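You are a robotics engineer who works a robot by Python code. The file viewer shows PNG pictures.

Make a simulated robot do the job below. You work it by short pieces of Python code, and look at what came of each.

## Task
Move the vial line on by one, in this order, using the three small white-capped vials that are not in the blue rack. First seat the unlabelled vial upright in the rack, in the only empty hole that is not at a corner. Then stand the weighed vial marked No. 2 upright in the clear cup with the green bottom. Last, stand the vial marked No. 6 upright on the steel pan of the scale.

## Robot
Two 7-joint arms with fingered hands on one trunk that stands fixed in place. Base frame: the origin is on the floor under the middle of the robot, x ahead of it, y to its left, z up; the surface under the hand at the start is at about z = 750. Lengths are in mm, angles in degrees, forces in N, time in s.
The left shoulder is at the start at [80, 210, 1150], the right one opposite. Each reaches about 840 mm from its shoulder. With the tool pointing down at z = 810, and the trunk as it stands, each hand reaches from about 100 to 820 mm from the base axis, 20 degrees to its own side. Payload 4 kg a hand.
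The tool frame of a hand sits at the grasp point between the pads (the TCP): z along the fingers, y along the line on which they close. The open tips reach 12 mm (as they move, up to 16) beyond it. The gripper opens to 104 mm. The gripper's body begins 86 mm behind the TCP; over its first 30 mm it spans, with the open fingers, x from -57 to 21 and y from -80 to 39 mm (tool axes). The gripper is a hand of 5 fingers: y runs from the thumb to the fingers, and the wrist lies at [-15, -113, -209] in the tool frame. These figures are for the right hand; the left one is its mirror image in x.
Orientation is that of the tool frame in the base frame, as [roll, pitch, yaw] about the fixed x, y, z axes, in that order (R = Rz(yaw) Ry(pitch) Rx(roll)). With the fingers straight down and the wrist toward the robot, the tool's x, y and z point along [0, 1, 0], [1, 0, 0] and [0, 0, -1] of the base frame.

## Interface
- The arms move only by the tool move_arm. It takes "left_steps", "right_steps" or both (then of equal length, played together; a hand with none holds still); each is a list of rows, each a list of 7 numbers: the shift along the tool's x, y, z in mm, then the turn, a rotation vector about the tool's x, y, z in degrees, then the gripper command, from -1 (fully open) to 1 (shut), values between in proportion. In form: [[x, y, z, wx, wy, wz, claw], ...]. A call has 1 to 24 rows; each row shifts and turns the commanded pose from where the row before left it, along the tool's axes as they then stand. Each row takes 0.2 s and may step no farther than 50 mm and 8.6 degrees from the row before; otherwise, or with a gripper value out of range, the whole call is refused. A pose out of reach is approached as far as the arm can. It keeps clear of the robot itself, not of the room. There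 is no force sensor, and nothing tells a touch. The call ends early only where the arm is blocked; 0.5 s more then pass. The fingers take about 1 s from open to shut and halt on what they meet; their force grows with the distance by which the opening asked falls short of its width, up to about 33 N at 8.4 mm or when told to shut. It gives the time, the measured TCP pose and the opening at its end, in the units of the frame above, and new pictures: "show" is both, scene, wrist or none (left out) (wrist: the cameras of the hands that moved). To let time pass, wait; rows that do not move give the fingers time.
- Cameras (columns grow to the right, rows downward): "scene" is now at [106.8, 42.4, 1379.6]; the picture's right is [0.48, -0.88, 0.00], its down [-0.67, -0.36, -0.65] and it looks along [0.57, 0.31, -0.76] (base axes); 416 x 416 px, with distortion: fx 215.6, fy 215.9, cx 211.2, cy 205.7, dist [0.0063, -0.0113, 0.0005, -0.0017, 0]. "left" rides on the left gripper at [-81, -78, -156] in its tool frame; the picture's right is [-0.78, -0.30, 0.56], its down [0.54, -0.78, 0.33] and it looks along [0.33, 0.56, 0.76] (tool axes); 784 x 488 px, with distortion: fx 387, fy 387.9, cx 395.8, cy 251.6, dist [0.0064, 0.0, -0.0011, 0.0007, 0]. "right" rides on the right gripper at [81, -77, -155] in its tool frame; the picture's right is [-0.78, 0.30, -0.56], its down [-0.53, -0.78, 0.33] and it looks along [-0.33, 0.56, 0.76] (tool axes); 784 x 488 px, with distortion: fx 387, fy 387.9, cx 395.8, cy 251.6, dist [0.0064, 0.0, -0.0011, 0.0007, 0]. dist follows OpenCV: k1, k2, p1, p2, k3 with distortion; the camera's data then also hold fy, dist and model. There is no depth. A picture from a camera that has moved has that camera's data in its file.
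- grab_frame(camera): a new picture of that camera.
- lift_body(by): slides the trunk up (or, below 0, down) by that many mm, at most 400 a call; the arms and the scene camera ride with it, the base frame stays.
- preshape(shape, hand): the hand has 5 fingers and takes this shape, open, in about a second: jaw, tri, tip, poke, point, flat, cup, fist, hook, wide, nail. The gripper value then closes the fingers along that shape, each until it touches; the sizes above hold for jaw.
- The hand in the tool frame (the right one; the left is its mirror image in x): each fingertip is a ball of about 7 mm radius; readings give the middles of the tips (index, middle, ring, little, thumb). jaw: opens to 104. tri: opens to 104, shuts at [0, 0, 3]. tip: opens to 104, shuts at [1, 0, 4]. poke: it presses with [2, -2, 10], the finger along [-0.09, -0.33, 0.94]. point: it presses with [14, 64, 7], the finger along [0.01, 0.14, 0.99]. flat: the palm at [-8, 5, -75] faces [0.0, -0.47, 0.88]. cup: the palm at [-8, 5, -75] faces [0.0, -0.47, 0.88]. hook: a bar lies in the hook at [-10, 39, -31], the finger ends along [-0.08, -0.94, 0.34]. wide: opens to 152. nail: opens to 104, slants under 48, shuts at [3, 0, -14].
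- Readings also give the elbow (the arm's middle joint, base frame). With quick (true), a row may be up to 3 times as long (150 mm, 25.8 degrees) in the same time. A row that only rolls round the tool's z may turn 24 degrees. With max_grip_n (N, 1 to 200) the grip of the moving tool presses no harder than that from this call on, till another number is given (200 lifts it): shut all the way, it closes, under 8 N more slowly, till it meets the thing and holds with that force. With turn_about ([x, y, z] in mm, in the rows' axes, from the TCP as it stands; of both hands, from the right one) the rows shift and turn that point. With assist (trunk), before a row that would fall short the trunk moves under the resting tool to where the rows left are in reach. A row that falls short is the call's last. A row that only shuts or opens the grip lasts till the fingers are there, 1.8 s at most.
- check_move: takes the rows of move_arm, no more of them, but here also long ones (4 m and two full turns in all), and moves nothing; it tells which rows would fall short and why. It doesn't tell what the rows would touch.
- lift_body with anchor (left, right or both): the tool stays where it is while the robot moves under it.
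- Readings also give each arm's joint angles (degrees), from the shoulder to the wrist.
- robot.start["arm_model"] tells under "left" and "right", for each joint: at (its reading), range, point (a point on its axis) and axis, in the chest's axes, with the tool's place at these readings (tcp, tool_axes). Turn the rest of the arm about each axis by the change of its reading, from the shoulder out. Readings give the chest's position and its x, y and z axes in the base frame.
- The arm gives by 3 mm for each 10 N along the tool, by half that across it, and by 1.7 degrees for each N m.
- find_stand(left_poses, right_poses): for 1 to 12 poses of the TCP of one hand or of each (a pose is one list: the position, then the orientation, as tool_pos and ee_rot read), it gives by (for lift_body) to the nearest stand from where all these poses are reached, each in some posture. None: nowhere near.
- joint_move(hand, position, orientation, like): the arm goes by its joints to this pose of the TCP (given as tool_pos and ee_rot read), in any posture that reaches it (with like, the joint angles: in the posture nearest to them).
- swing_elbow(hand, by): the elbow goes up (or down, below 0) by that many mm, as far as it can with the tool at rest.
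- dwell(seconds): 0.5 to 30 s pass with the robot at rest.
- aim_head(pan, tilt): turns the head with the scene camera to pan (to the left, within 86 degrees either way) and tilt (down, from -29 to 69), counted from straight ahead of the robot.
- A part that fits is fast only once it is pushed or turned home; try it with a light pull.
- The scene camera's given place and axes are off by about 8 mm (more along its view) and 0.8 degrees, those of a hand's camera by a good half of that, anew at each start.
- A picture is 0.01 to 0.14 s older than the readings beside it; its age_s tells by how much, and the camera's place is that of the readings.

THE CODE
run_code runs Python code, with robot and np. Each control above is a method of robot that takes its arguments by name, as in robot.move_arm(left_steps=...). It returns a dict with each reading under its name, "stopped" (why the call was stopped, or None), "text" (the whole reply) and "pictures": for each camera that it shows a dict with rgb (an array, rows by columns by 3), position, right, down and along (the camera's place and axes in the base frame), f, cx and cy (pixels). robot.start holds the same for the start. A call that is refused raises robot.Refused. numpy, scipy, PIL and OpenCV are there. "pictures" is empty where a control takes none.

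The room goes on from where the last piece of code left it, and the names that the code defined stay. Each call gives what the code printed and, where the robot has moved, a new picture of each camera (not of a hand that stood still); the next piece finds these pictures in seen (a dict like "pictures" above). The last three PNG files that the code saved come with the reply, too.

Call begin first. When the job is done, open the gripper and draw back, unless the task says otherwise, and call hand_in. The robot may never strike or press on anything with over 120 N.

Request:
begin()

```text
The code runs in /workdir/runs/start0.
t: 0.0
left_tool_pos: [282.9, 355.3, 1038.9]
left_ee_rot: [-179.9, 0.0, 90.0]
left_gripper_width: 103.6
left_shape: jaw
left_fingertips: [[-6.3, 58.1, 2.6], [10.6, 58.8, 3.8], [27.7, 60.0, 0.5], [42.6, 57.2, -18.9], [-0.1, -59.2, 1.7]]
left_joint angles: [-76.6, -66.5, 139.8, 132.1, 90.5, -107.1, 16.2]
left_elbow: [4.1, 468.0, 1017.6]
right_tool_pos: [570.6, 16.3, 1076.1]
right_ee_rot: [-179.9, 0.1, 90.0]
right_gripper_width: 103.6
right_shape: jaw
right_fingertips: [[5.9, 57.8, 3.2], [-10.7, 58.8, 3.8], [-28.0, 58.6, 0.6], [-42.7, 56.8, -19.6], [-0.3, -59.3, 2.0]]
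right_joint angles: [-14.2, 73.1, -23.9, 75.2, 6.5, -112.3, 32.9]
right_elbow: [355.9, -150.1, 1047.1]
trunk travel left (down, up): [-525.0, 315.0]
chest position: [2.3, 0.5, 1149.9]
chest axes: [[1.0, 0.0, -0.002], [0.0, 1.0, -0.0014], [0.002, 0.0014, 1.0]]
head pan, tilt: [28.6, 49.4]
at 0 s; pictures: scene, right, left
```

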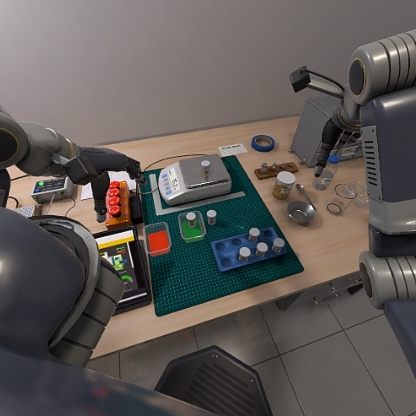

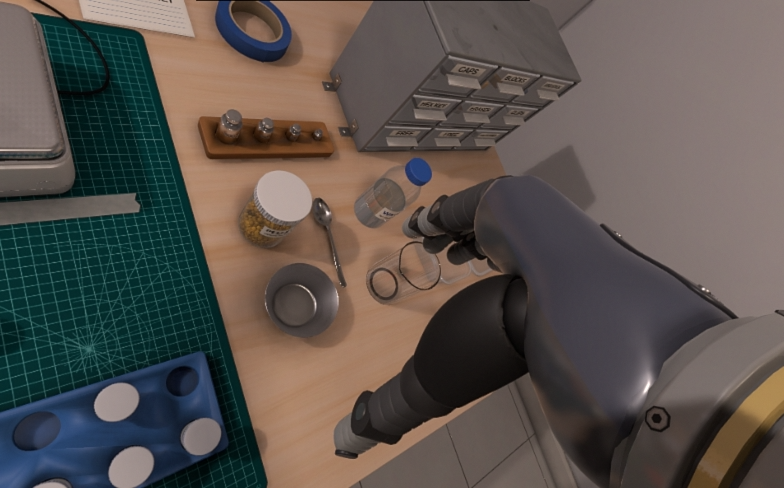

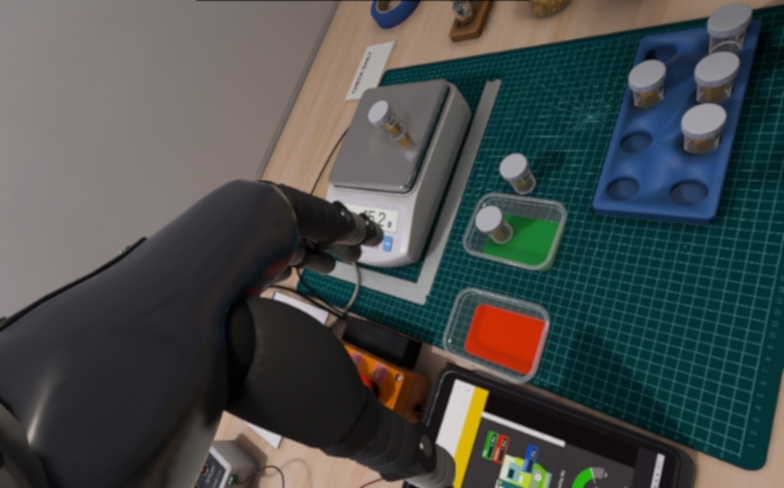

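```python
import numpy as np, cv2, json
from PIL import Image
s=robot.start
for k,v in s.items():
    if k not in('pictures',): print(k, ':', v if k!='text' else '...')
for c,p in s['pictures'].items():
    print(c,{k:(v if k!='rgb' else v.shape) for k,v in p.items()})
def crop(p,box,scale,name):
    im=Image.fromarray(p['rgb']).crop(box)
    im=im.resize((int(im.width*scale),int(im.height*scale)),Image.LANCZOS); im.save(name)
crop(s['pictures']['scene'],(120,130,330,330),5,'a.png')
crop(s['pictures']['left'],(320,0,784,400),2.5,'b.png')
```

```text
stopped : None
text : ...
t : 0.0
left_tool_pos : [282.9, 355.3, 1038.9]
left_ee_rot : [-179.9, 0.0, 90.0]
left_gripper_width : 103.6
left_shape : jaw
left_fingertips : [[-6.3, 58.1, 2.6], [10.6, 58.8, 3.8], [27.7, 60.0, 0.5], [42.6, 57.2, -18.9], [-0.1, -59.2, 1.7]]
left_joint angles : [-76.6, -66.5, 139.8, 132.1, 90.5, -107.1, 16.2]
left_elbow : [4.1, 468.0, 1017.6]
right_tool_pos : [570.6, 16.3, 1076.1]
right_ee_rot : [-179.9, 0.1, 90.0]
right_gripper_width : 103.6
right_shape : jaw
right_fingertips : [[5.9, 57.8, 3.2], [-10.7, 58.8, 3.8], [-28.0, 58.6, 0.6], [-42.7, 56.8, -19.6], [-0.3, -59.3, 2.0]]
right_joint angles : [-14.2, 73.1, -23.9, 75.2, 6.5, -112.3, 32.9]
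right_elbow : [355.9, -150.1, 1047.1]
trunk travel left (down, up) : [-525.0, 315.0]
chest position : [2.3, 0.5, 1149.9]
chest axes : [[1.0, 0.0, -0.002], [0.0, 1.0, -0.0014], [0.002, 0.0014, 1.0]]
head pan, tilt : [28.6, 49.4]
arm_model : {'left': {'at': [-76.55, -66.47, 139.85, 132.12, 90.54, -107.08, 16.18], 'range': [[-107.0, 107.0], [-66.0, 124.0], [-147.0, 147.0], [2.0, 147.0], [-164.0, 164.0], [-115.0, 115.0], [-172.0, 172.0]], 'point': [[77.5, 208.3, 70.5], [77.6, 208.4, 0.5], [58.5, 288.7, -35.3], [2.8, 467.2, -133.0], [51.7, 422.2, -60.8], [164.7, 367.6, 100.0], [207.0, 367.7, 44.2]], 'axis': [[-0.002, -0.0014, 1.0], [-0.9726, -0.2326, -0.0023], [0.2124, -0.8923, 0.3984], [0.8045, -0.0717, -0.5897], [-0.554, 0.2677, -0.7883], [-0.2219, -0.9601, -0.1701], [-0.6043, -0.0015, 0.7967]], 'slides': [False, False, False, False, False, False, False], 'tcp': [278.8, 353.0, -108.9], 'tool_axes': [[-0.0001, 1.0, 0.0018], [1.0, 0.0, 0.0032], [0.0032, 0.0018, -1.0]]}, 'right': {'at': [-14.19, 73.1, -23.86, 75.16, 6.54, -112.33, 32.9], 'range': [[-107.0, 107.0], [-66.0, 124.0], [-147.0, 147.0], [2.0, 147.0], [-164.0, 164.0], [-115.0, 115.0], [-172.0, 172.0]], 'point': [[77.5, -211.7, 70.0], [77.6, -211.6, 0.0], [161.2, -190.5, -26.0], [353.0, -150.2, -104.1], [373.2, -104.3, -19.8], [452.6, -2.1, 137.9], [494.9, -2.0, 82.1]], 'axis': [[0.002, 0.0014, -1.0], [0.2452, -0.9695, -0.0009], [0.9282, 0.235, -0.2884], [0.3374, -0.8583, 0.3865], [0.3892, 0.5011, 0.773], [0.4329, -0.8402, 0.3267], [0.6042, 0.0015, -0.7968]], 'slides': [False, False, False, False, False, False, False], 'tcp': [566.7, 13.3, -71.0], 'tool_axes': [[-0.0002, 1.0, 0.0018], [1.0, 0.0002, 0.003], [0.003, 0.0018, -1.0]]}}
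scene {'position': array([ 106.8,   42.4, 1379.6]), 'right': array([ 4.794e-01, -8.776e-01,  2.000e-04]), 'down': array([-0.6678, -0.365 , -0.6488]), 'along': array([ 0.5694,  0.3109, -0.761 ]), 'f': 215.6, 'cx': 211.2, 'cy': 205.7, 'fy': 215.9, 'dist': array([ 0.0063, -0.0113,  0.0005, -0.0017,  0.    ]), 'model': 'radial', 'age_s': 0.041, 'rgb': (416, 416, 3)}
right {'position': array([ 494.3,   97.5, 1230.1]), 'right': array([ 0.2974, -0.7748,  0.558 ]), 'down': array([-0.7778, -0.5355, -0.3291]), 'along': array([ 0.5537, -0.3361, -0.7619]), 'f': 387.0, 'cx': 395.8, 'cy': 251.6, 'fy': 387.9, 'dist': array([ 0.0064,  0.    , -0.0011,  0.0007,  0.    ]), 'model': 'radial', 'age_s': 0.031, 'rgb': (488, 784, 3)}
left {'position': array([ 206.2,  274.2, 1194.8]), 'right': array([-0.2983, -0.7763, -0.5552]), 'down': array([-0.7766,  0.5357, -0.3317]), 'along': array([ 0.555 ,  0.3322, -0.7627]), 'f': 387.0, 'cx': 395.8, 'cy': 251.6, 'fy': 387.9, 'dist': array([ 0.0064,  0.    , -0.0011,  0.0007,  0.    ]), 'model': 'radial', 'age_s': 0.041, 'rgb': (488, 784, 3)}
at 0 s; pictures: a.png, b.png
```

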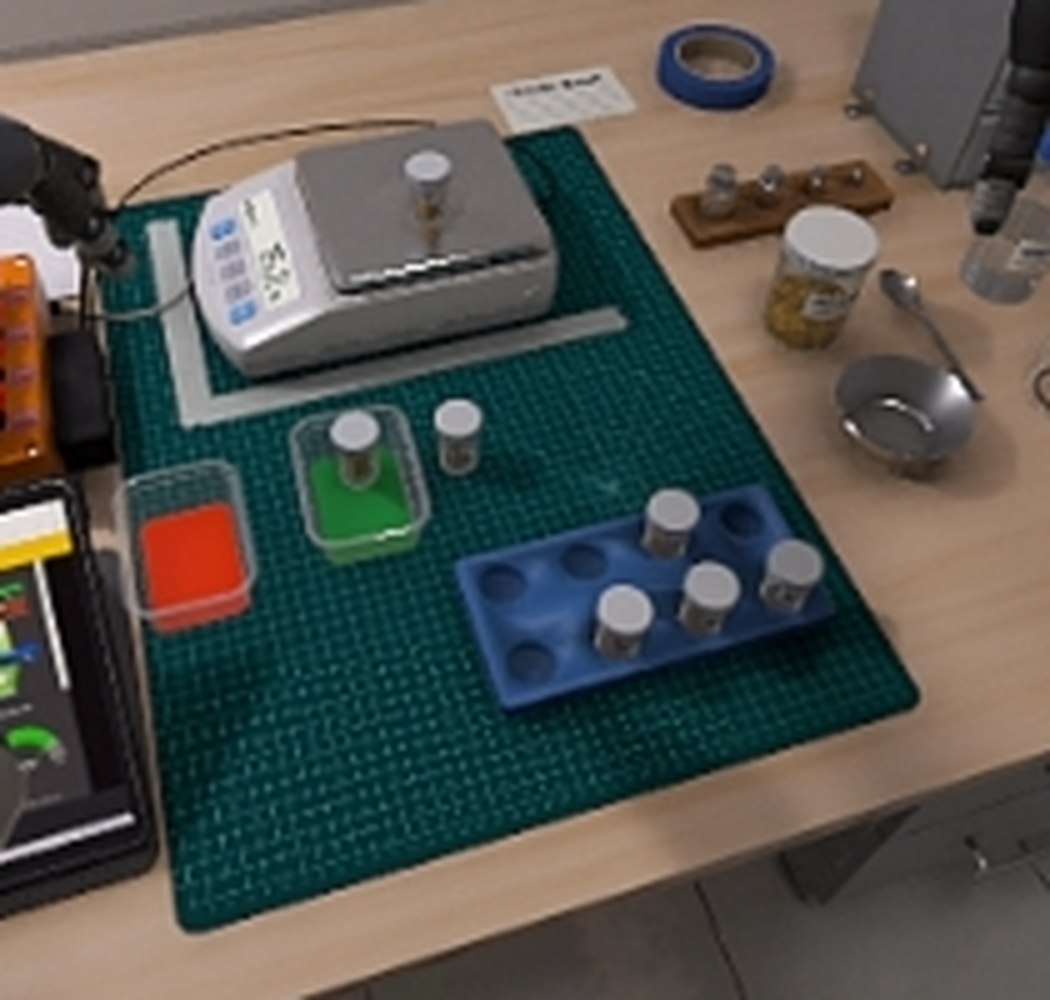

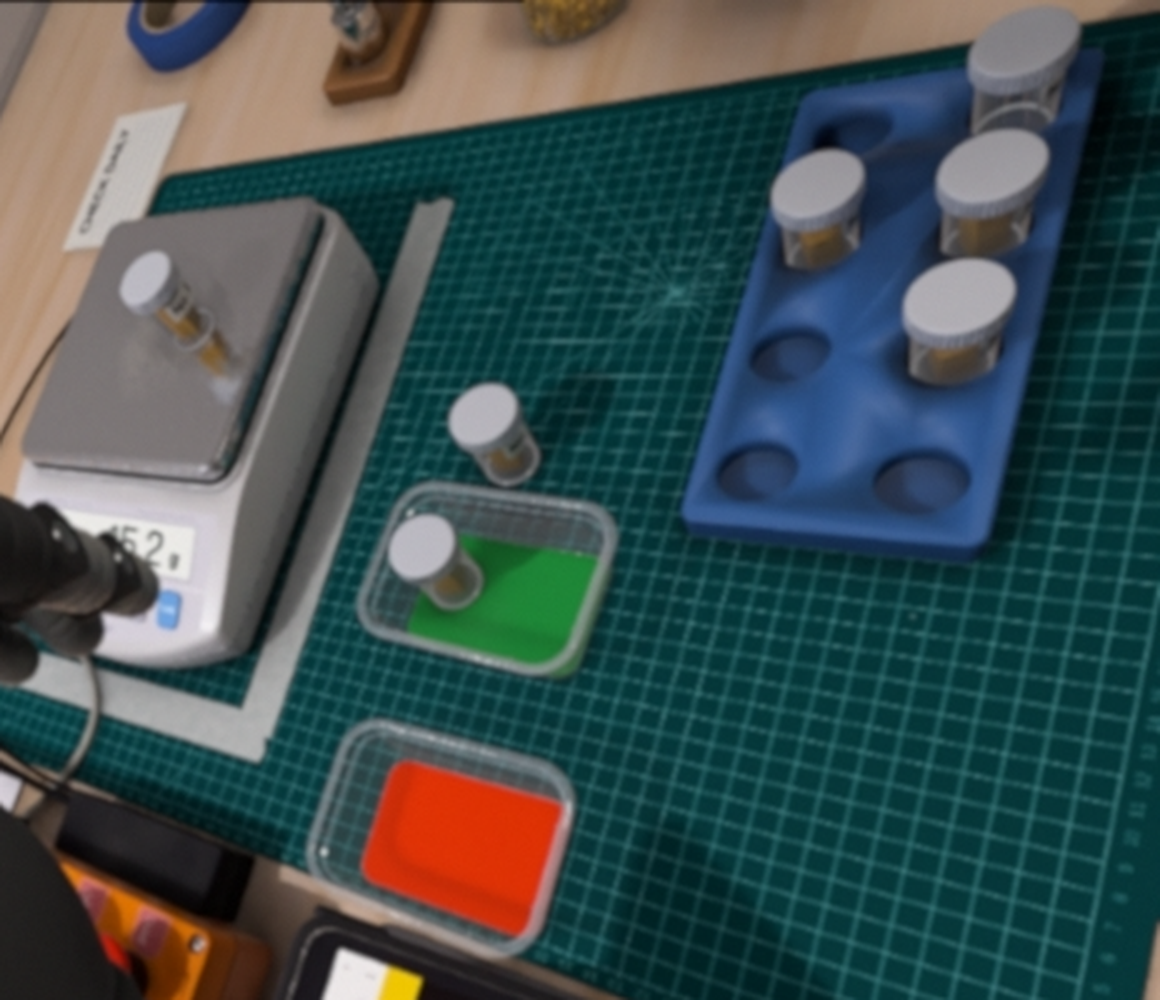

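```python
from scipy.spatial.transform import Rotation as Rot
def Kof(p): return np.array([[p['f'],0,p['cx']],[0,p['fy'],p['cy']],[0,0,1.]])
def Rof(p): return np.array([p['right'],p['down'],p['along']]).T
def ray(p,uv):
    n=cv2.undistortPoints(np.array(uv,float).reshape(1,1,2),Kof(p),np.array(p['dist'],float)).ravel()
    d=Rof(p)@np.array([n[0],n[1],1.]); return np.array(p['position'],float),d/np.linalg.norm(d)
def onz(p,uv,z):
    o,d=ray(p,uv); return o+d*(z-o[2])/d[2]
def proj(p,X):
    X=np.array(X,float).reshape(-1,3)
    c=(X-p['position'])@Rof(p)
    uv,_=cv2.projectPoints(c,np.zeros(3),np.zeros(3),Kof(p),np.array(p['dist'],float)); return uv.reshape(-1,2)
def tri(obs):
    A=np.zeros((3,3));b=np.zeros(3);rs=[]
    for p,uv in obs:
        o,d=ray(p,uv);M=np.eye(3)-np.outer(d,d);A+=M;b+=M@o;rs.append((o,M))
    X=np.linalg.solve(A,b);return X.round(1),[round(float(np.linalg.norm(M@(X-o))),1) for o,M in rs]
S0,L0,R0=s['pictures']['scene'],s['pictures']['left'],s['pictures']['right']
sc=lambda x,y:(120+x/5-0.5,130+y/5-0.5)
lc=lambda x,y:(320+x/2.5-0.5,y/2.5-0.5)
for n,a,b in [('scale cap',(428,166),(148,280)),('green cap',(354,430),(420,546)),('mat cap',(458,417),(484,414)),('hole',(584,561),(790,353)),('hole c1',(502,582),(757,471)),('hole c2',(531,661),(922,482)),('rv1',(672,509),(818,185)),('rv2',(624,607),(959,297)),('rv3',(711,582),(992,170)),('mat star',(608,485),(675,292)),('tape corner',(186,427),(262,760)),('pan corner',(340,288),(215,472))]:
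    print(n,tri([(S0,sc(*a)),(L0,lc(*b))]))
print(tri([(R0,(88,350)),(L0,lc(675,292))]))
print(tri([(R0,(116,401)),(L0,lc(818,185))]))
print(tri([(R0,(37,430)),(L0,lc(790,353))]))
```

```text
scale cap (array([655.1, 367.1, 871.9]), [3.9, 3.9])
green cap (array([466.2, 321.7, 795. ]), [4.3, 4.3])
mat cap (array([509.7, 264.4, 794.9]), [4.7, 4.7])
hole (array([463.9, 146.5, 765.2]), [5.3, 5.3])
hole c1 (array([424. , 186.8, 765.2]), [5.7, 5.7])
hole c2 (array([383. , 146.6, 766. ]), [6.2, 6.2])
rv1 (array([503.5, 106.3, 802.1]), [5.5, 5.5])
rv2 (array([423.3, 106.4, 803.4]), [6.0, 6.0])
rv3 (array([463.7,  66.6, 802.2]), [6.9, 6.9])
mat star (array([535.7, 158.7, 752.7]), [5.1, 5.1])
tape corner (array([441.5, 460.3, 740.7]), [4.9, 4.9])
pan corner (array([567.8, 395.2, 810.2]), [2.1, 2.1])
(array([541.2, 153.6, 735.6]), [1.4, 1.4])
(array([507.3, 102.4, 788.5]), [1.1, 1.1])
(array([467.9, 142.5, 748.1]), [0.2, 0.2])
at 0 s; pictures: none, as the robot has not moved
```

```python
last=dict(s)
def upd(r):
    for k,v in r.items():
        if k not in('pictures','text'): last[k]=v
    return r
def RE(e): return Rot.from_euler('xyz',e,degrees=True).as_matrix()
def pose(h): return np.array(last[h+'_tool_pos'],float),RE(last[h+'_ee_rot'])
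def Rdown(yaw=90,lean=0,side=0):
    # lean: turn about tool x ; side: about tool y
    return RE([180,0,yaw])@Rot.from_euler('x',lean,degrees=True).as_matrix()@Rot.from_euler('y',side,degrees=True).as_matrix()
claw={'left':-1.,'right':-1.}
def mkrows(p0,R0_,p1,R1,c,step=35,rstep=7):
    w=Rot.from_matrix(R0_.T@R1).as_rotvec(degrees=True)
    n=int(max(1,np.ceil(np.linalg.norm(p1-p0)/step),np.ceil(np.linalg.norm(w)/rstep)))
    rows=[];R=R0_.copy()
    for i in range(n):
        d=R.T@((p1-p0)/n); rows.append([*map(float,d),*map(float,w/n),float(c)])
        R=R@Rot.from_rotvec(w/n,degrees=True).as_matrix()
    return rows
def st(h):
    print(h,'t',last['t'],'pos',last[h+'_tool_pos'],'rot',last[h+'_ee_rot'],'w',last[h+'_gripper_width'],'q',last[h+'_joint angles'],'elb',last[h+'_elbow'],'stopped',last['stopped'])
def goto(h,p1,R1=None,c=None,step=35,rstep=7,check=False,**kw):
    p0,R0_=pose(h); p1=np.array(p1,float)
    if R1 is None: R1=R0_
    if c is not None: claw[h]=c
    rows=mkrows(p0,R0_,p1,R1,claw[h],step,rstep)
    if check:
        print(robot.check_move(**{h+'_steps':rows[:24]})['text']);return
    for i in range(0,len(rows),24):
        r=upd(robot.move_arm(**{h+'_steps':rows[i:i+24]},**kw))
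        if r['stopped']: print(r['text']);break
    st(h);return r
views=[]
def snap(c,name=None):
    r=robot.grab_frame(camera=c); p=r['pictures'][c]
    if c!='scene':
        p['tcp'],p['Rt']=pose(c)
    p['cam']=c;views.append(p)
    if name: Image.fromarray(p['rgb']).save(name)
    print('view',len(views)-1,c)
    return p
goto('left',[400,290,920],Rdown(90),check=True)
```

```text
every row is in reach
left fingertips at the last pose, as now bent (base frame): [[457.0, 283.0, 918.0], [458.0, 300.0, 917.0], [459.0, 317.0, 921.0], [456.0, 332.0, 940.0], [340.0, 289.0, 919.0]]
at 0 s; pictures: scene
```

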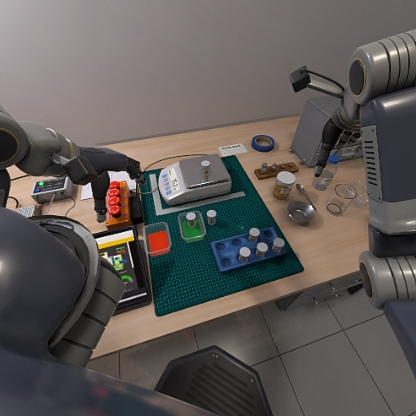

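```python
L0['tcp'],L0['Rt']=pose('left');L0['cam']='left';R0['tcp'],R0['Rt']=pose('right');R0['cam']='right'
views+= [L0,R0]
goto('left',[400,290,920],Rdown(90))
p=snap('left')
crop(p,(250,50,650,350),3,'a.png')
```

```text
left t 1.7 pos [401.3, 289.8, 918.7] rot [-179.8, 0.0, 90.0] w 103.6 q [-94.7, -51.8, 104.7, 128.1, 47.0, -89.6, 25.0] elb [78.4, 444.1, 961.1] stopped None
view 2 left
at 2 s; pictures: scene, left, a.png
```

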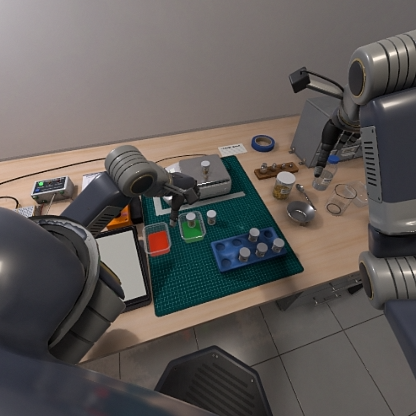

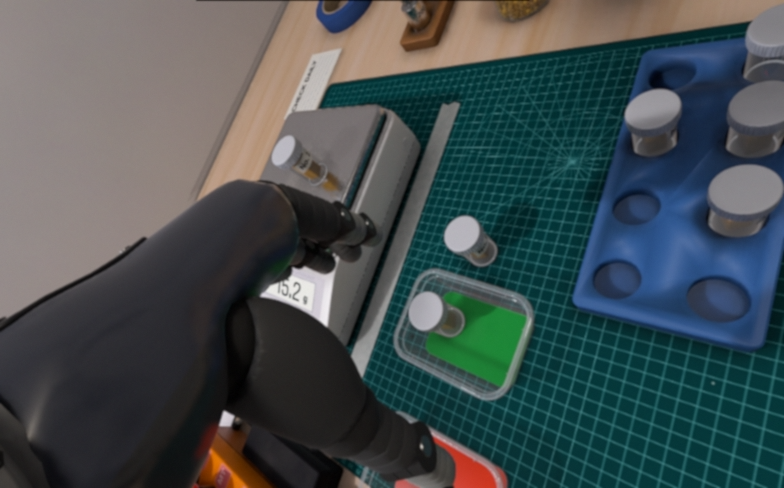

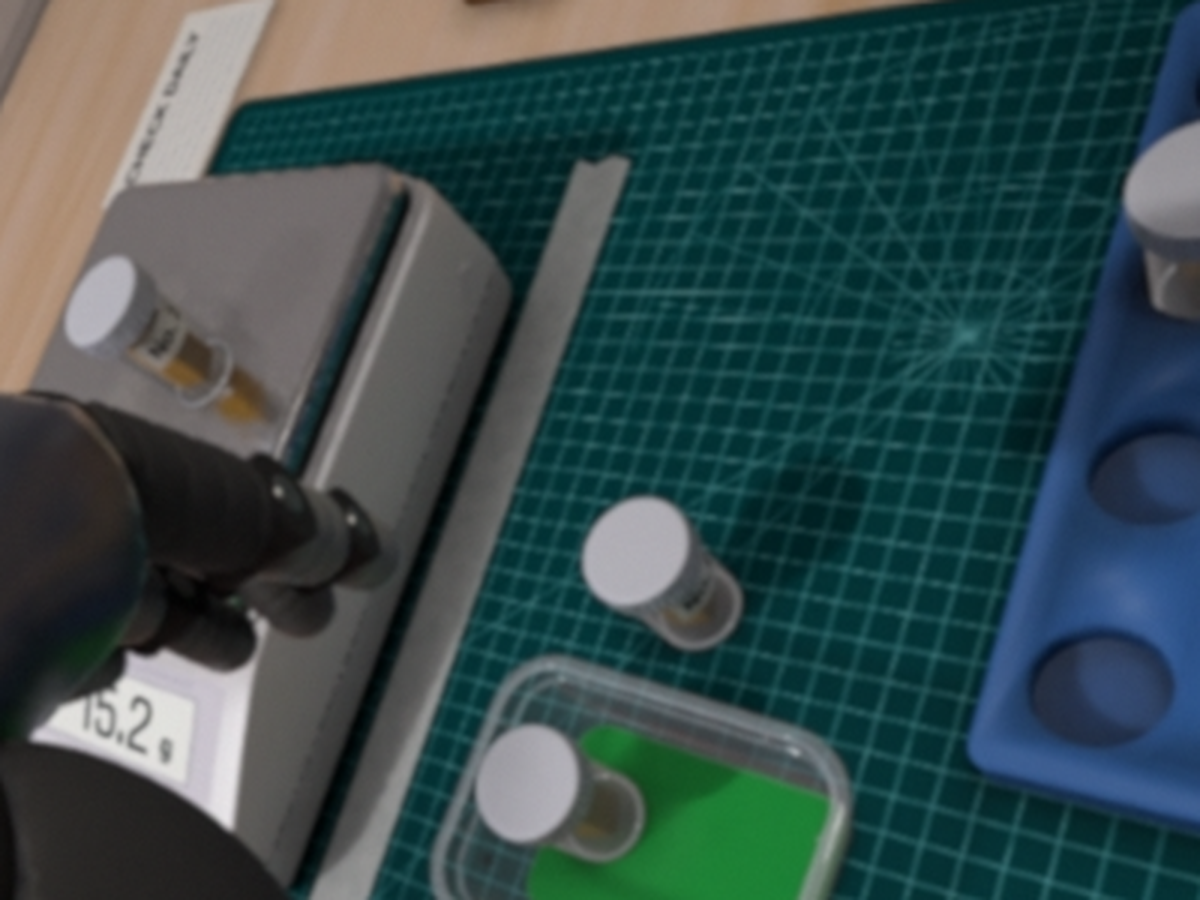

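```python
goto('left',[440,300,880],Rdown(90,-30),check=True)
goto('left',[440,300,880],Rdown(90,-30))
p=snap('left')
crop(p,(300,150,620,430),3.5,'a.png')
```

```text
every row is in reach
left fingertips at the last pose, as now bent (base frame): [[490.0, 293.0, 909.0], [491.0, 310.0, 909.0], [490.0, 327.0, 913.0], [478.0, 342.0, 928.0], [388.0, 299.0, 851.0]]
left t 4.0 pos [437.3, 299.3, 883.1] rot [150.0, 0.0, 90.0] w 103.6 q [-49.8, -35.1, 61.9, 126.9, 28.1, -38.9, 3.9] elb [-47.5, 338.4, 909.4] stopped None
view 3 left
at 4 s; pictures: scene, left, a.png
```

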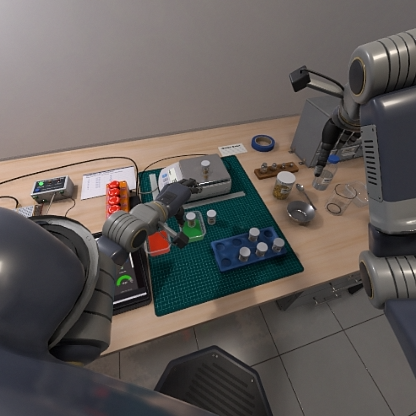

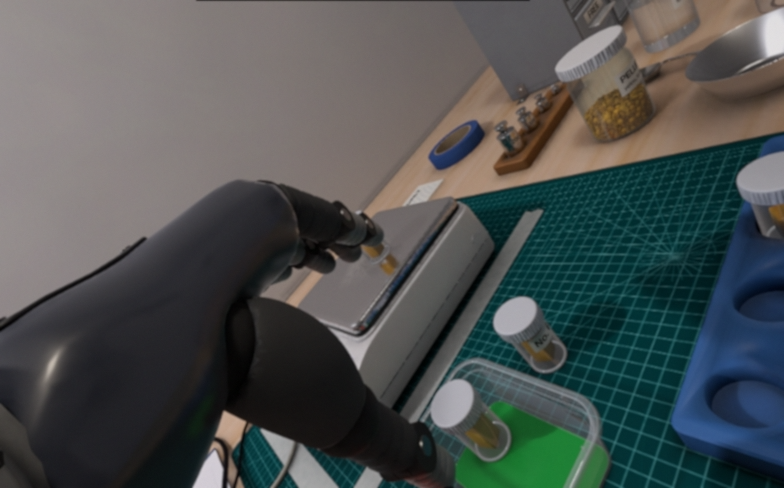

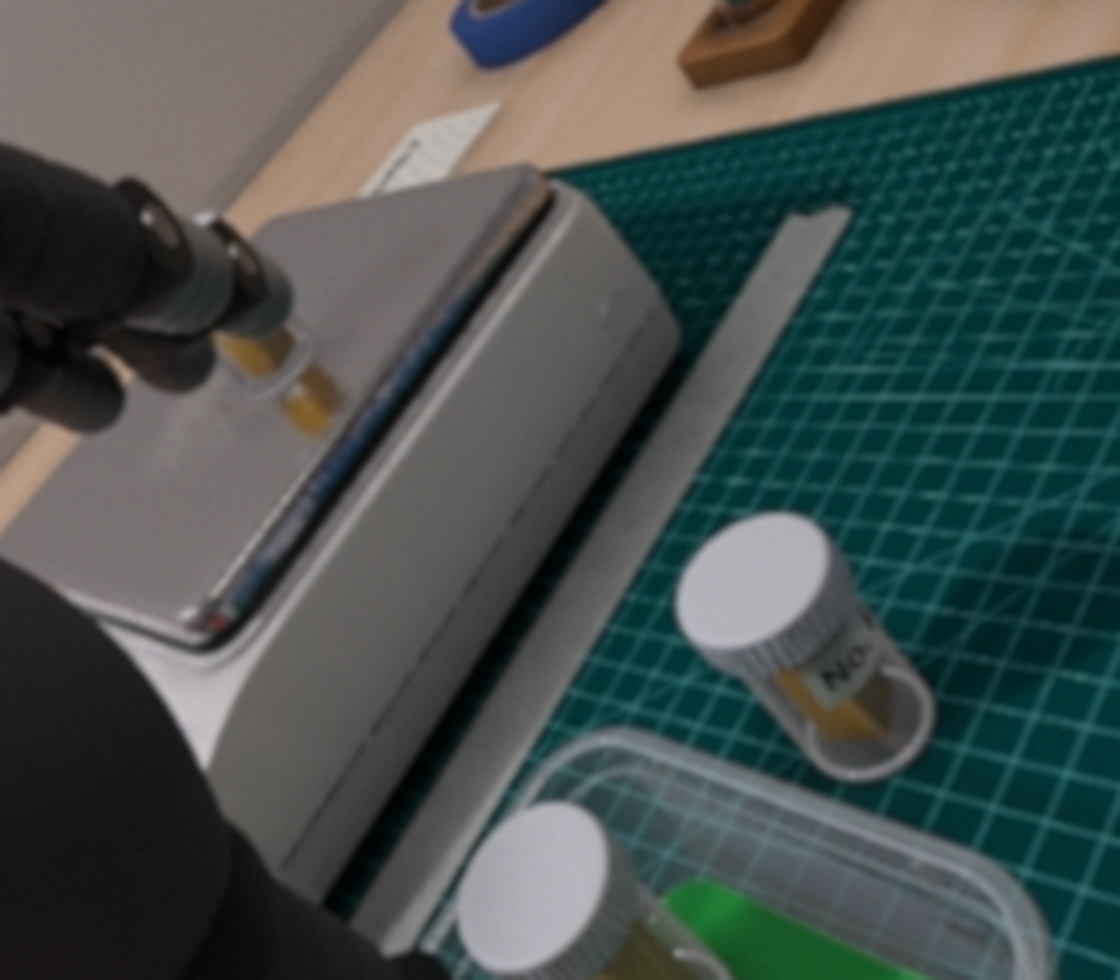

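```python
goto('right',[520,-120,1080],Rdown(90),check=True)
goto('right',[520,-120,1080],Rdown(90))
goto('left',[470,270,890],Rdown(135,-25),check=True)
```

```text
every row is in reach
right fingertips at the last pose, as now bent (base frame): [[577.0, -115.0, 1078.0], [578.0, -132.0, 1077.0], [578.0, -149.0, 1081.0], [576.0, -164.0, 1100.0], [460.0, -121.0, 1079.0]]
right t 6.0 pos [519.6, -121.3, 1081.4] rot [-179.9, 0.1, 90.0] w 103.6 q [22.1, 77.5, -44.1, 98.5, 43.1, -114.8, 44.2] elb [343.4, -333.4, 1070.7] stopped None
every row is in reach
left fingertips at the last pose, as now bent (base frame): [[513.0, 304.0, 911.0], [502.0, 317.0, 910.0], [489.0, 329.0, 914.0], [471.0, 332.0, 930.0], [433.0, 233.0, 863.0]]
at 6 s; pictures: scene, right
```

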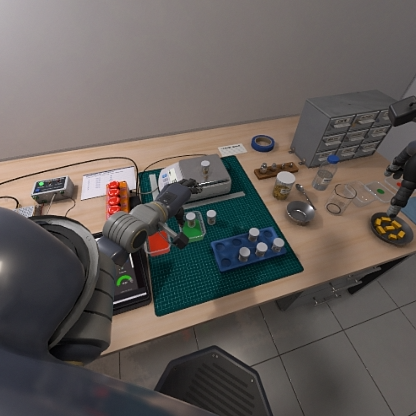

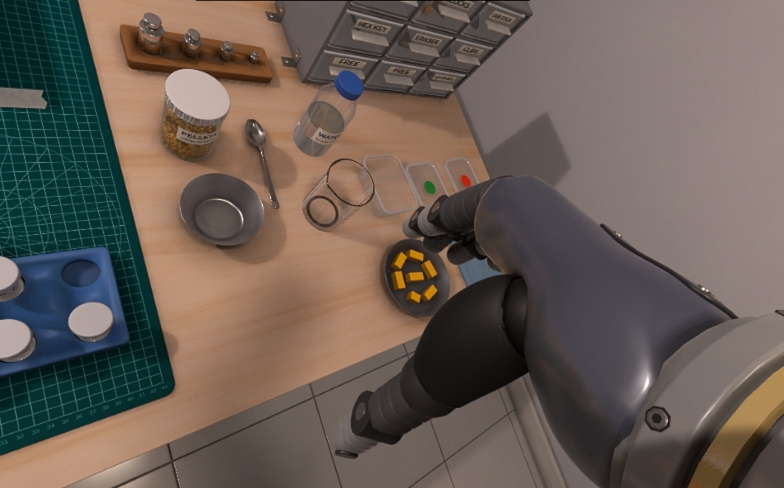

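```python
goto('left',[470,290,885],Rdown(135,-25))
p=snap('left')
crop(p,(300,100,640,460),3,'a.png')
```

```text
left t 8.5 pos [471.8, 290.6, 884.5] rot [155.5, 0.3, 135.0] w 103.6 q [-42.1, 5.5, 33.7, 117.9, -48.4, -77.9, 42.9] elb [78.8, 194.9, 851.7] stopped None
view 4 left
at 9 s; pictures: scene, left, a.png
```

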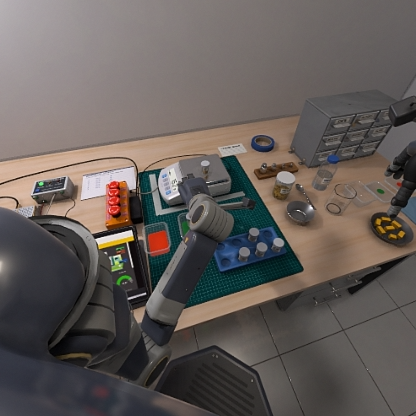

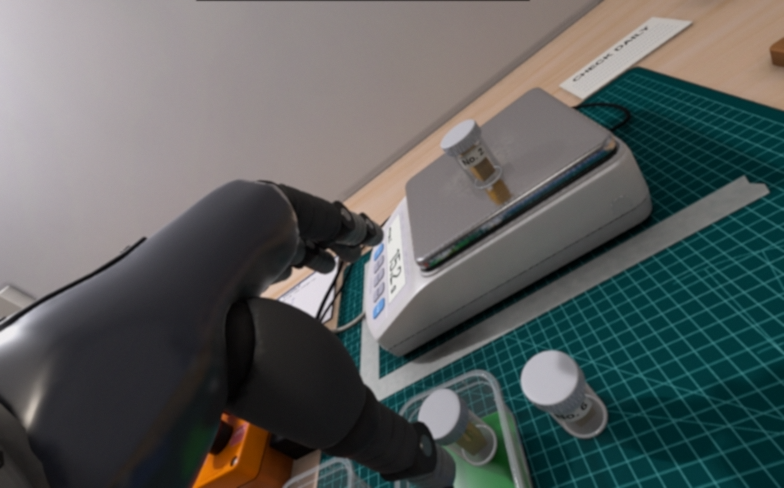

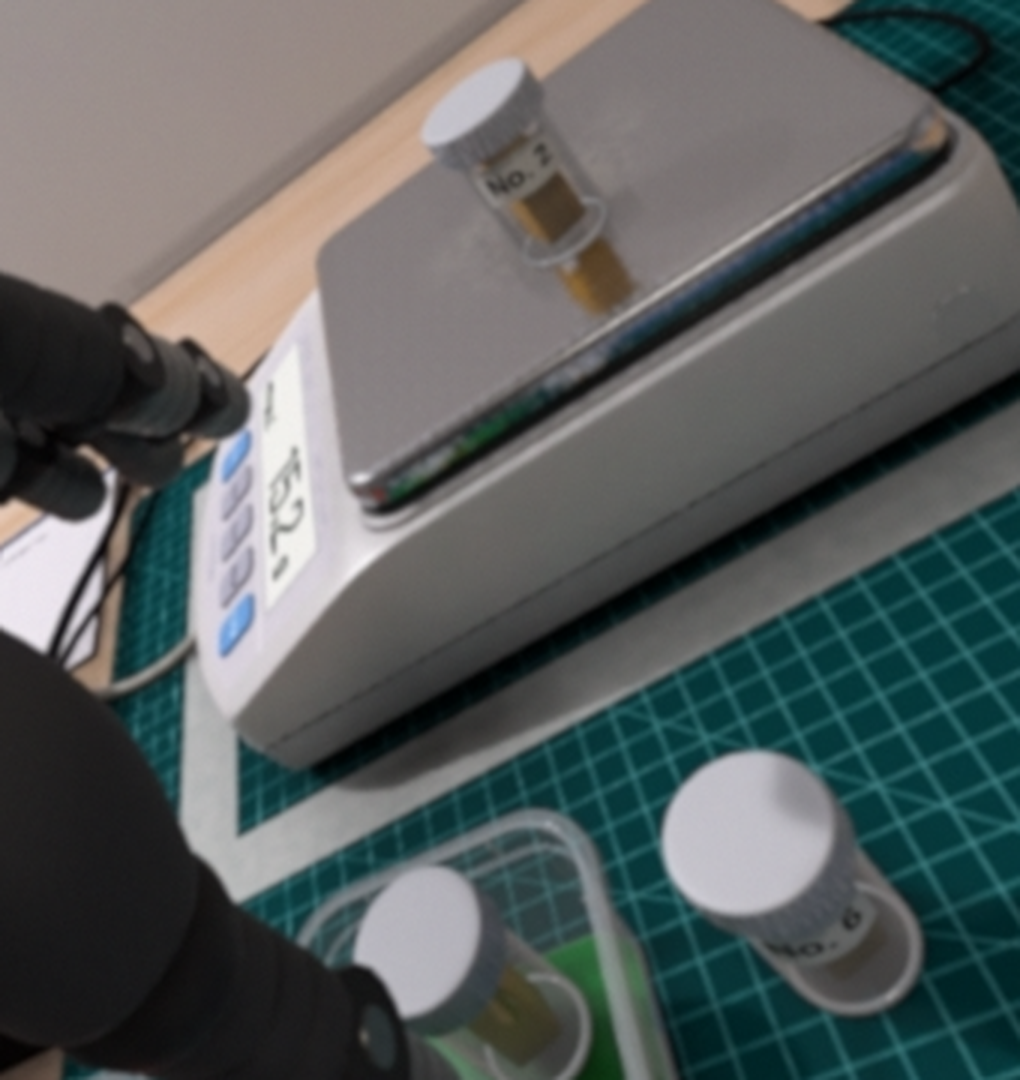

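```python
goto('left',[430,260,900],Rdown(135,0))
p=snap('left','v5.png')
goto('left',[430,170,890],Rdown(110,0))
p=snap('left','v6.png')
goto('left',[470,230,900],Rdown(70,0))
p=snap('left','v7.png')
```

```text
left t 9.7 pos [428.8, 258.9, 897.9] rot [179.5, -0.3, 135.0] w 103.6 q [-38.1, 24.1, 38.3, 121.5, -40.9, -104.3, 19.9] elb [157.8, 133.4, 870.7] stopped None
view 5 left
left t 11.0 pos [429.5, 170.0, 891.1] rot [179.9, 0.1, 110.1] w 103.6 q [-45.0, 19.5, 33.3, 123.6, -29.0, -103.2, 14.1] elb [134.1, 142.5, 863.5] stopped None
view 6 left
left t 12.6 pos [469.7, 231.4, 900.8] rot [-179.9, 0.2, 69.7] w 103.6 q [-18.2, 32.4, 40.5, 112.6, 4.4, -110.0, -40.6] elb [219.3, 150.5, 887.1] stopped None
view 7 left
at 13 s; pictures: scene, left, v5.png, v6.png, v7.png
```

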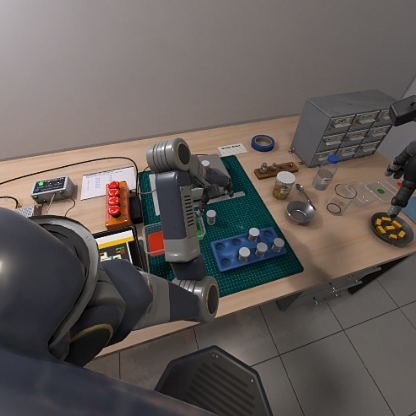

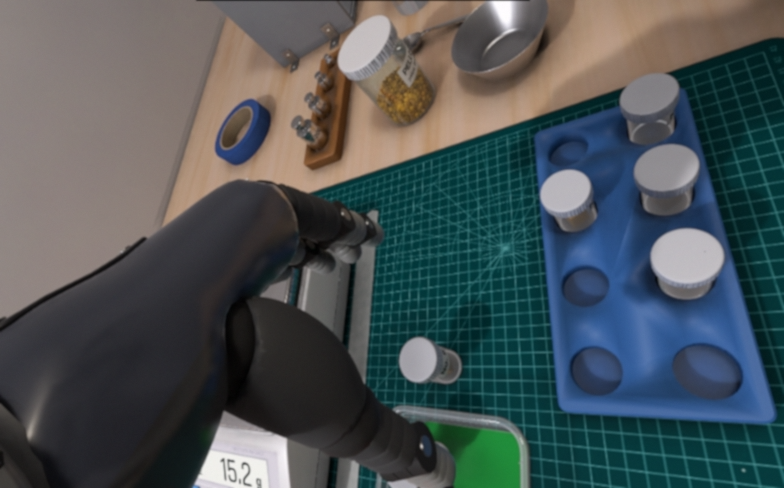

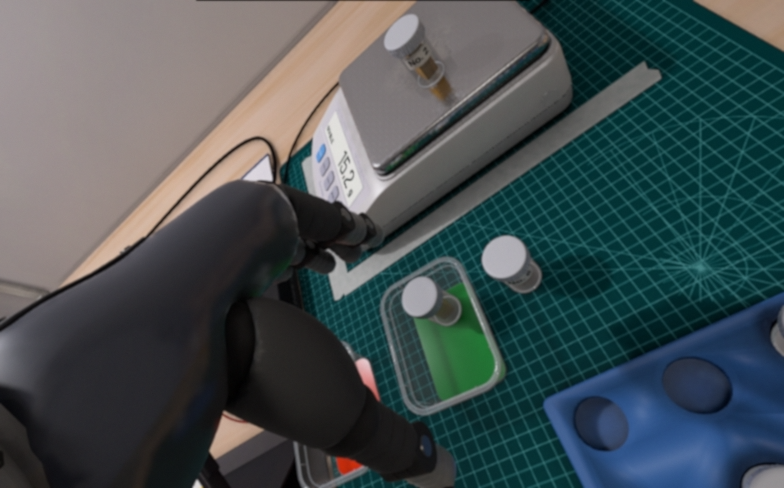

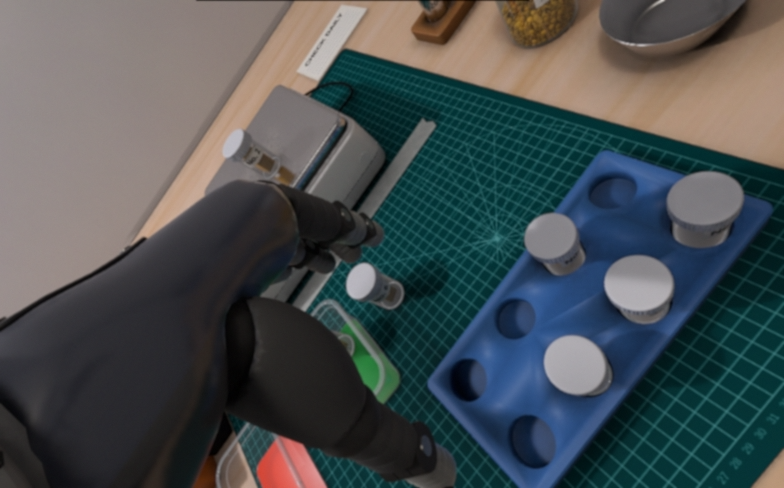

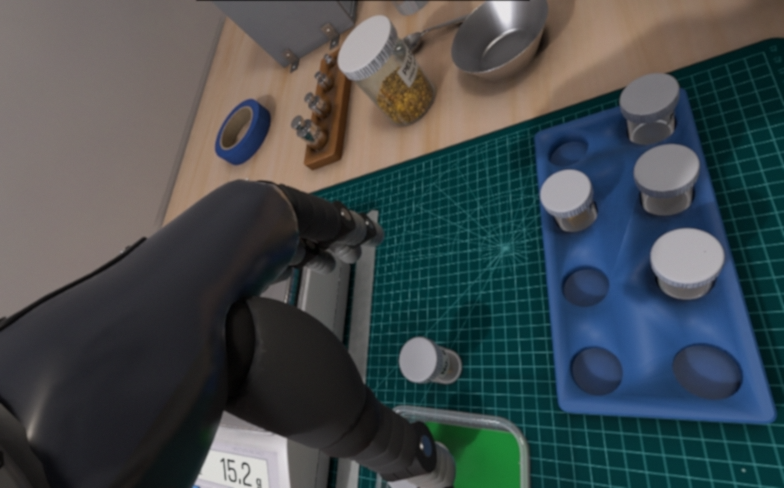

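```python
from scipy.optimize import least_squares
from scipy.ndimage import map_coordinates, gaussian_filter
obs={
 'star':{0:(589.5,116.5),2:(572,162),3:(677,261),5:(701,267),6:(497,239),7:(506,248)},
 'c6':{0:(513,165),2:(462,233.5),3:(515,315.5),4:(550,377),5:(504,257),6:(361.5,281),7:(418,359.5)},
 'cu':{0:(487.5,218),2:(426,311),3:(452,403),4:(439,414),5:(419.5,297)},
 'c2':{0:(379,111.5),2:(283,151),4:(458.5,134),5:(401,31),6:(233,143)},
 'hole':{0:(635.5,141),2:(636,208),5:(697,385),6:(516,318),7:(585.5,286.5)},
 'h1':{0:(622.5,188),2:(617,279),5:(601,423.5),6:(468.5,380),7:(596.5,370.5)},
 'h2':{0:(688.5,192.5),2:(719,299),6:(532.5,441),7:(707,371)},
 'r1':{0:(646.5,73.5),2:(653,108),6:(551.5,236),7:(566,191.5)},
 'r2':{0:(703,118.5),2:(746,190),6:(576,364),7:(687.5,256)},
}
for k,o in obs.items(): print(k,tri([(views[i],uv) for i,uv in o.items()]))
for i in [0,2,3,4,5,6,7]:
    p=views[i]; print(i,(p['Rt'].T@(p['position']-p['tcp'])).round(1),Rot.from_matrix(p['Rt'].T@Rof(p)).as_rotvec(degrees=True).round(2))
```

```text
star (array([530.9, 158.8, 747.3]), [1.9, 2.5, 2.9, 6.1, 0.8, 3.3])
c6 (array([499. , 265.2, 799.3]), [1.7, 2.6, 1.3, 3.4, 4.6, 0.6, 4.6])
cu (array([453. , 319.8, 802.5]), [2.8, 3.3, 1.4, 2.6, 3.5])
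c2 (array([637.2, 363.3, 881.2]), [1.6, 3.7, 2.2, 1.5, 1.4])
hole (array([455.2, 148. , 767.4]), [0.9, 2.1, 6.0, 1.1, 3.9])
h1 (array([415. , 188. , 768.9]), [0.6, 1.9, 5.9, 0.7, 3.8])
h2 (array([376.3, 149.2, 764.9]), [1.4, 0.3, 1.3, 2.5])
r1 (array([498.2, 107.8, 800.7]), [1.0, 1.5, 1.3, 2.2])
r2 (array([417. , 108.1, 801. ]), [1.1, 0.4, 1.2, 2.0])
0 [ -81.1  -77.  -155.8] [ -38.47  -38.53 -143.57]
2 [ -80.4  -77.1 -156.6] [ -38.55  -38.56 -143.58]
3 [ -81.   -77.3 -154.7] [ -38.57  -38.45 -143.66]
4 [ -80.5  -78.2 -154.5] [ -38.75  -38.72 -143.61]
5 [ -79.9  -79.5 -156.6] [ -38.44  -38.42 -143.6 ]
6 [ -82.2  -77.1 -154.9] [ -38.58  -38.61 -143.61]
7 [ -79.6  -76.9 -155. ] [ -38.6   -38.49 -143.45]
at 13 s; pictures: none, as the robot has not moved
```

```python
def corr(p,x):
    q=dict(p); R=Rof(p); 
    Rn=R@Rot.from_rotvec(x[3:6],degrees=True).as_matrix()
    q['position']=p['position']+R@x[:3]; q['right'],q['down'],q['along']=Rn.T
    return q
names=list(obs); vids=[0,2,3,4,5,6,7]
def res(x,pv=True):
    r=[]
    cams={}
    for j,i in enumerate(vids):
        e=x[6+3*len(names)+6*j:][:6]
        cams[i]=corr(corr(views[i],x[:6]),e)
        r+=list(e[:3]/0.5)+list(e[3:]/0.1)
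    for j,k in enumerate(names):
        X=x[6+3*j:9+3*j]
        for i,uv in obs[k].items(): r+=list((proj(cams[i],X)[0]-uv)/0.7)
    r+=list(x[:3]/5)+list(x[3:6]/0.6)
    return np.array(r)
x0=np.r_[np.zeros(6),np.concatenate([tri([(views[i],uv) for i,uv in obs[k].items()])[0] for k in names]),np.zeros(6*len(vids))]
sol=least_squares(res,x0); x=sol.x
cov=np.linalg.inv(sol.jac.T@sol.jac); sd=np.sqrt(np.diag(cov))
print('cam',x[:6].round(2),sd[:6].round(2),'cost',sol.cost,len(sol.fun))
for j,k in enumerate(names): print(k,x[6+3*j:9+3*j].round(1),sd[6+3*j:9+3*j].round(1))
print(x[6+3*len(names):].reshape(-1,6).round(2))
```

```text
cam [ 2.39 -7.19  4.65 -0.19 -0.04 -0.28] [1.41 1.51 1.31 0.22 0.19 0.22] cost 24.5551433510943 138
star [534.8 156.6 751.5] [1. 1. 2.]
c6 [503.6 261.5 802.7] [0.8 0.8 1.7]
cu [458.9 315.9 805.2] [0.8 0.8 1.7]
c2 [638.9 359.5 882.6] [1.5 1.4 1.7]
hole [461.6 145.8 767.5] [0.9 0.9 2.1]
h1 [421.7 185.1 768.9] [0.8 0.9 2. ]
h2 [382.5 145.4 767.3] [0.9 0.9 2.1]
r1 [501.7 105.7 804.3] [1.1 1.1 2.1]
r2 [422.4 105.4 803.8] [0.9 1.  2. ]
[[ 0.02  0.09 -0.28  0.01  0.01  0.02]
 [ 0.49  0.18  0.11 -0.05  0.11  0.08]
 [-0.12 -0.38  0.26  0.07 -0.07 -0.08]
 [-0.04  0.43 -0.3  -0.05  0.01  0.04]
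 [ 0.12 -0.82  0.46  0.11  0.01 -0.08]
 [-0.29  0.51 -0.38 -0.08 -0.05  0.02]
 [-0.16 -0.08  0.17 -0.02 -0.03 -0.02]]
at 13 s; pictures: none, as the robot has not moved
```

```python
XC=x[:6].copy()
def C(p): return corr(p,XC) if p.get('cam','left')=='left' else p
class Viz:
    def __init__(s,p,box,k):
        s.box=box;s.k=k
        s.im=np.ascontiguousarray(cv2.resize(p['rgb'][box[1]:box[3],box[0]:box[2]],None,fx=k,fy=k,interpolation=cv2.INTER_CUBIC))
    def px(s,uv): return (np.array(uv)+0.5-s.box[:2])*s.k-0.5
    def poly(s,uv,col,closed=True): cv2.polylines(s.im,[(s.px(uv)*16).round().astype(np.int32)],closed,col,1,cv2.LINE_AA,4)
    def dot(s,uv,col):
        for u in np.array(uv).reshape(-1,2): cv2.circle(s.im,tuple((s.px(u)*16).round().astype(int)),24,col,-1,cv2.LINE_AA,4)
    def save(s,n): Image.fromarray(s.im).save(n)
def circ(c,r,n=48,ax=(0,0,1)):
    ax=np.array(ax,float);ax/=np.linalg.norm(ax);u=np.cross(ax,[0.3,0.9,0.1]);u/=np.linalg.norm(u);v=np.cross(ax,u)
    t=np.linspace(0,2*np.pi,n,endpoint=False)
    return np.array(c)+r*(np.outer(np.cos(t),u)+np.outer(np.sin(t),v))
def ball(p,c,r=7): return proj(p,circ(c,r,ax=np.array(c)-p['position']))
ims=[]
p=views[5]
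for box in [(280,180,400,300),(370,368,490,488)]:
    v=Viz(p,box,6)
    for t in last['left_fingertips']:
        X=p['tcp']+p['Rt']@np.array(t)
        v.poly(ball(p,X),(255,0,0)); v.poly(ball(C(p),X),(0,255,0))
    ims.append(v.im)
Image.fromarray(np.hstack(ims)).save('a.png')
print(last['left_fingertips'])
```

```text
[[-6.3, 58.1, 2.6], [10.6, 58.8, 3.8], [27.7, 60.0, 0.5], [42.6, 57.2, -18.9], [-0.1, -59.2, 1.7]]
at 13 s; pictures: a.png
```

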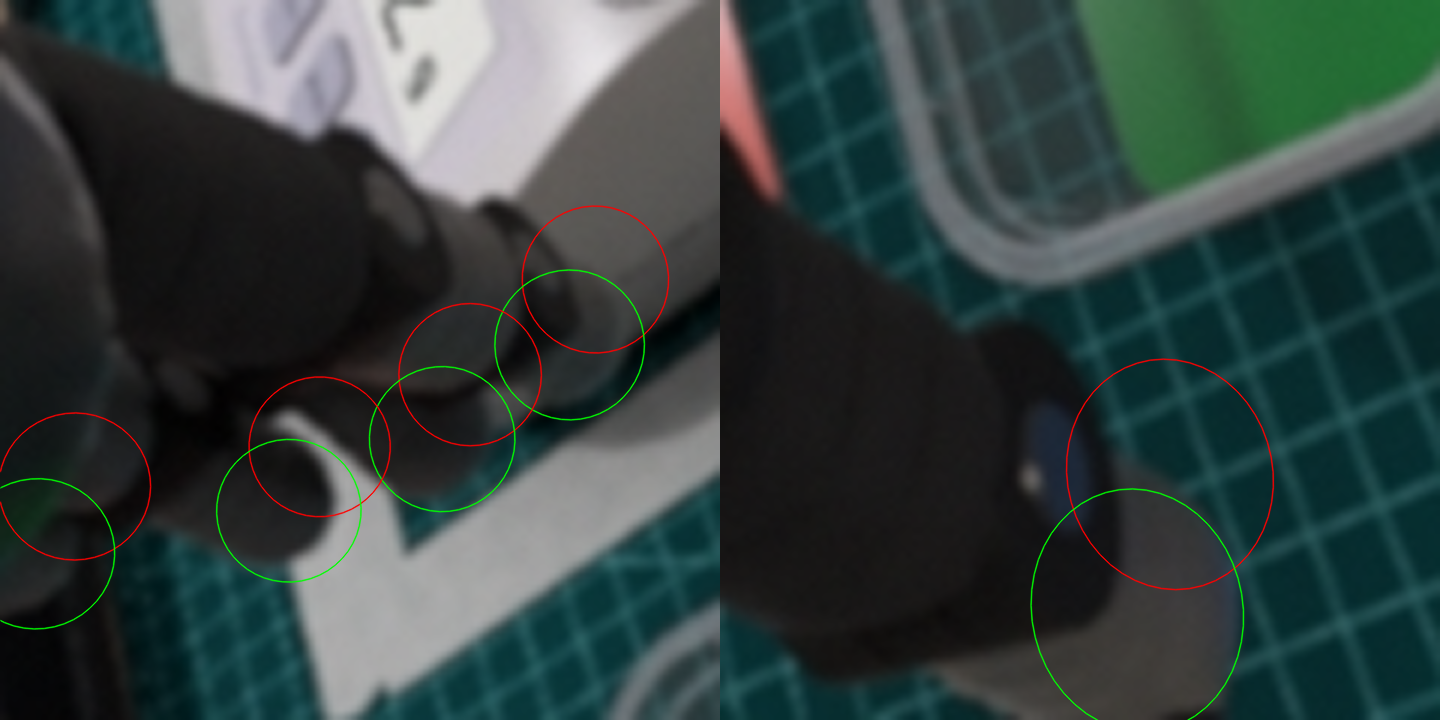

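```python
P={k:x[6+3*j:9+3*j].copy() for j,k in enumerate(names)}
CV={i:corr(corr(views[i],x[:6]),x[6+3*len(names)+6*j:][:6]) for j,i in enumerate(vids)}
def tile(p,c,circs,half=50,k=5):
    u=proj(p,c)[0].round().astype(int)
    x0_=int(np.clip(u[0]-half,0,p['rgb'].shape[1]-2*half));y0_=int(np.clip(u[1]-half,0,p['rgb'].shape[0]-2*half))
    v=Viz(p,(x0_,y0_,x0_+2*half,y0_+2*half),k)
    for cc in circs: v.poly(proj(p,circ(*cc[:2],ax=cc[3] if len(cc)>3 else (0,0,1))),cc[2] if len(cc)>2 else (255,0,0))
    return v.im
Z=np.array([0,0,1.])
def vial(c,H=50,rc=14,rb=12,hc=10): return [(c,rc),(c-hc*Z,rc,(255,255,0)),(c-H*Z,rb,(0,255,0))]
a=np.hstack([tile(CV[i],P['c6']-25*Z,vial(P['c6'])) for i in (3,4,5)])
b=np.hstack([tile(CV[i],P['hole'],[(P['hole'],16),(P['hole']-14*Z,16,(0,255,0))]) for i in (5,6,7)])
Image.fromarray(np.vstack([a,b])).save('a.png')
a=np.hstack([tile(CV[i],P['cu']-25*Z,vial(P['cu'])) for i in (2,3,5)])
b=np.hstack([tile(CV[i],P['c2']-25*Z,vial(P['c2'])) for i in (2,4,5)])
Image.fromarray(np.vstack([a,b])).save('b.png')
```

```text
at 13 s; pictures: a.png, b.png
```

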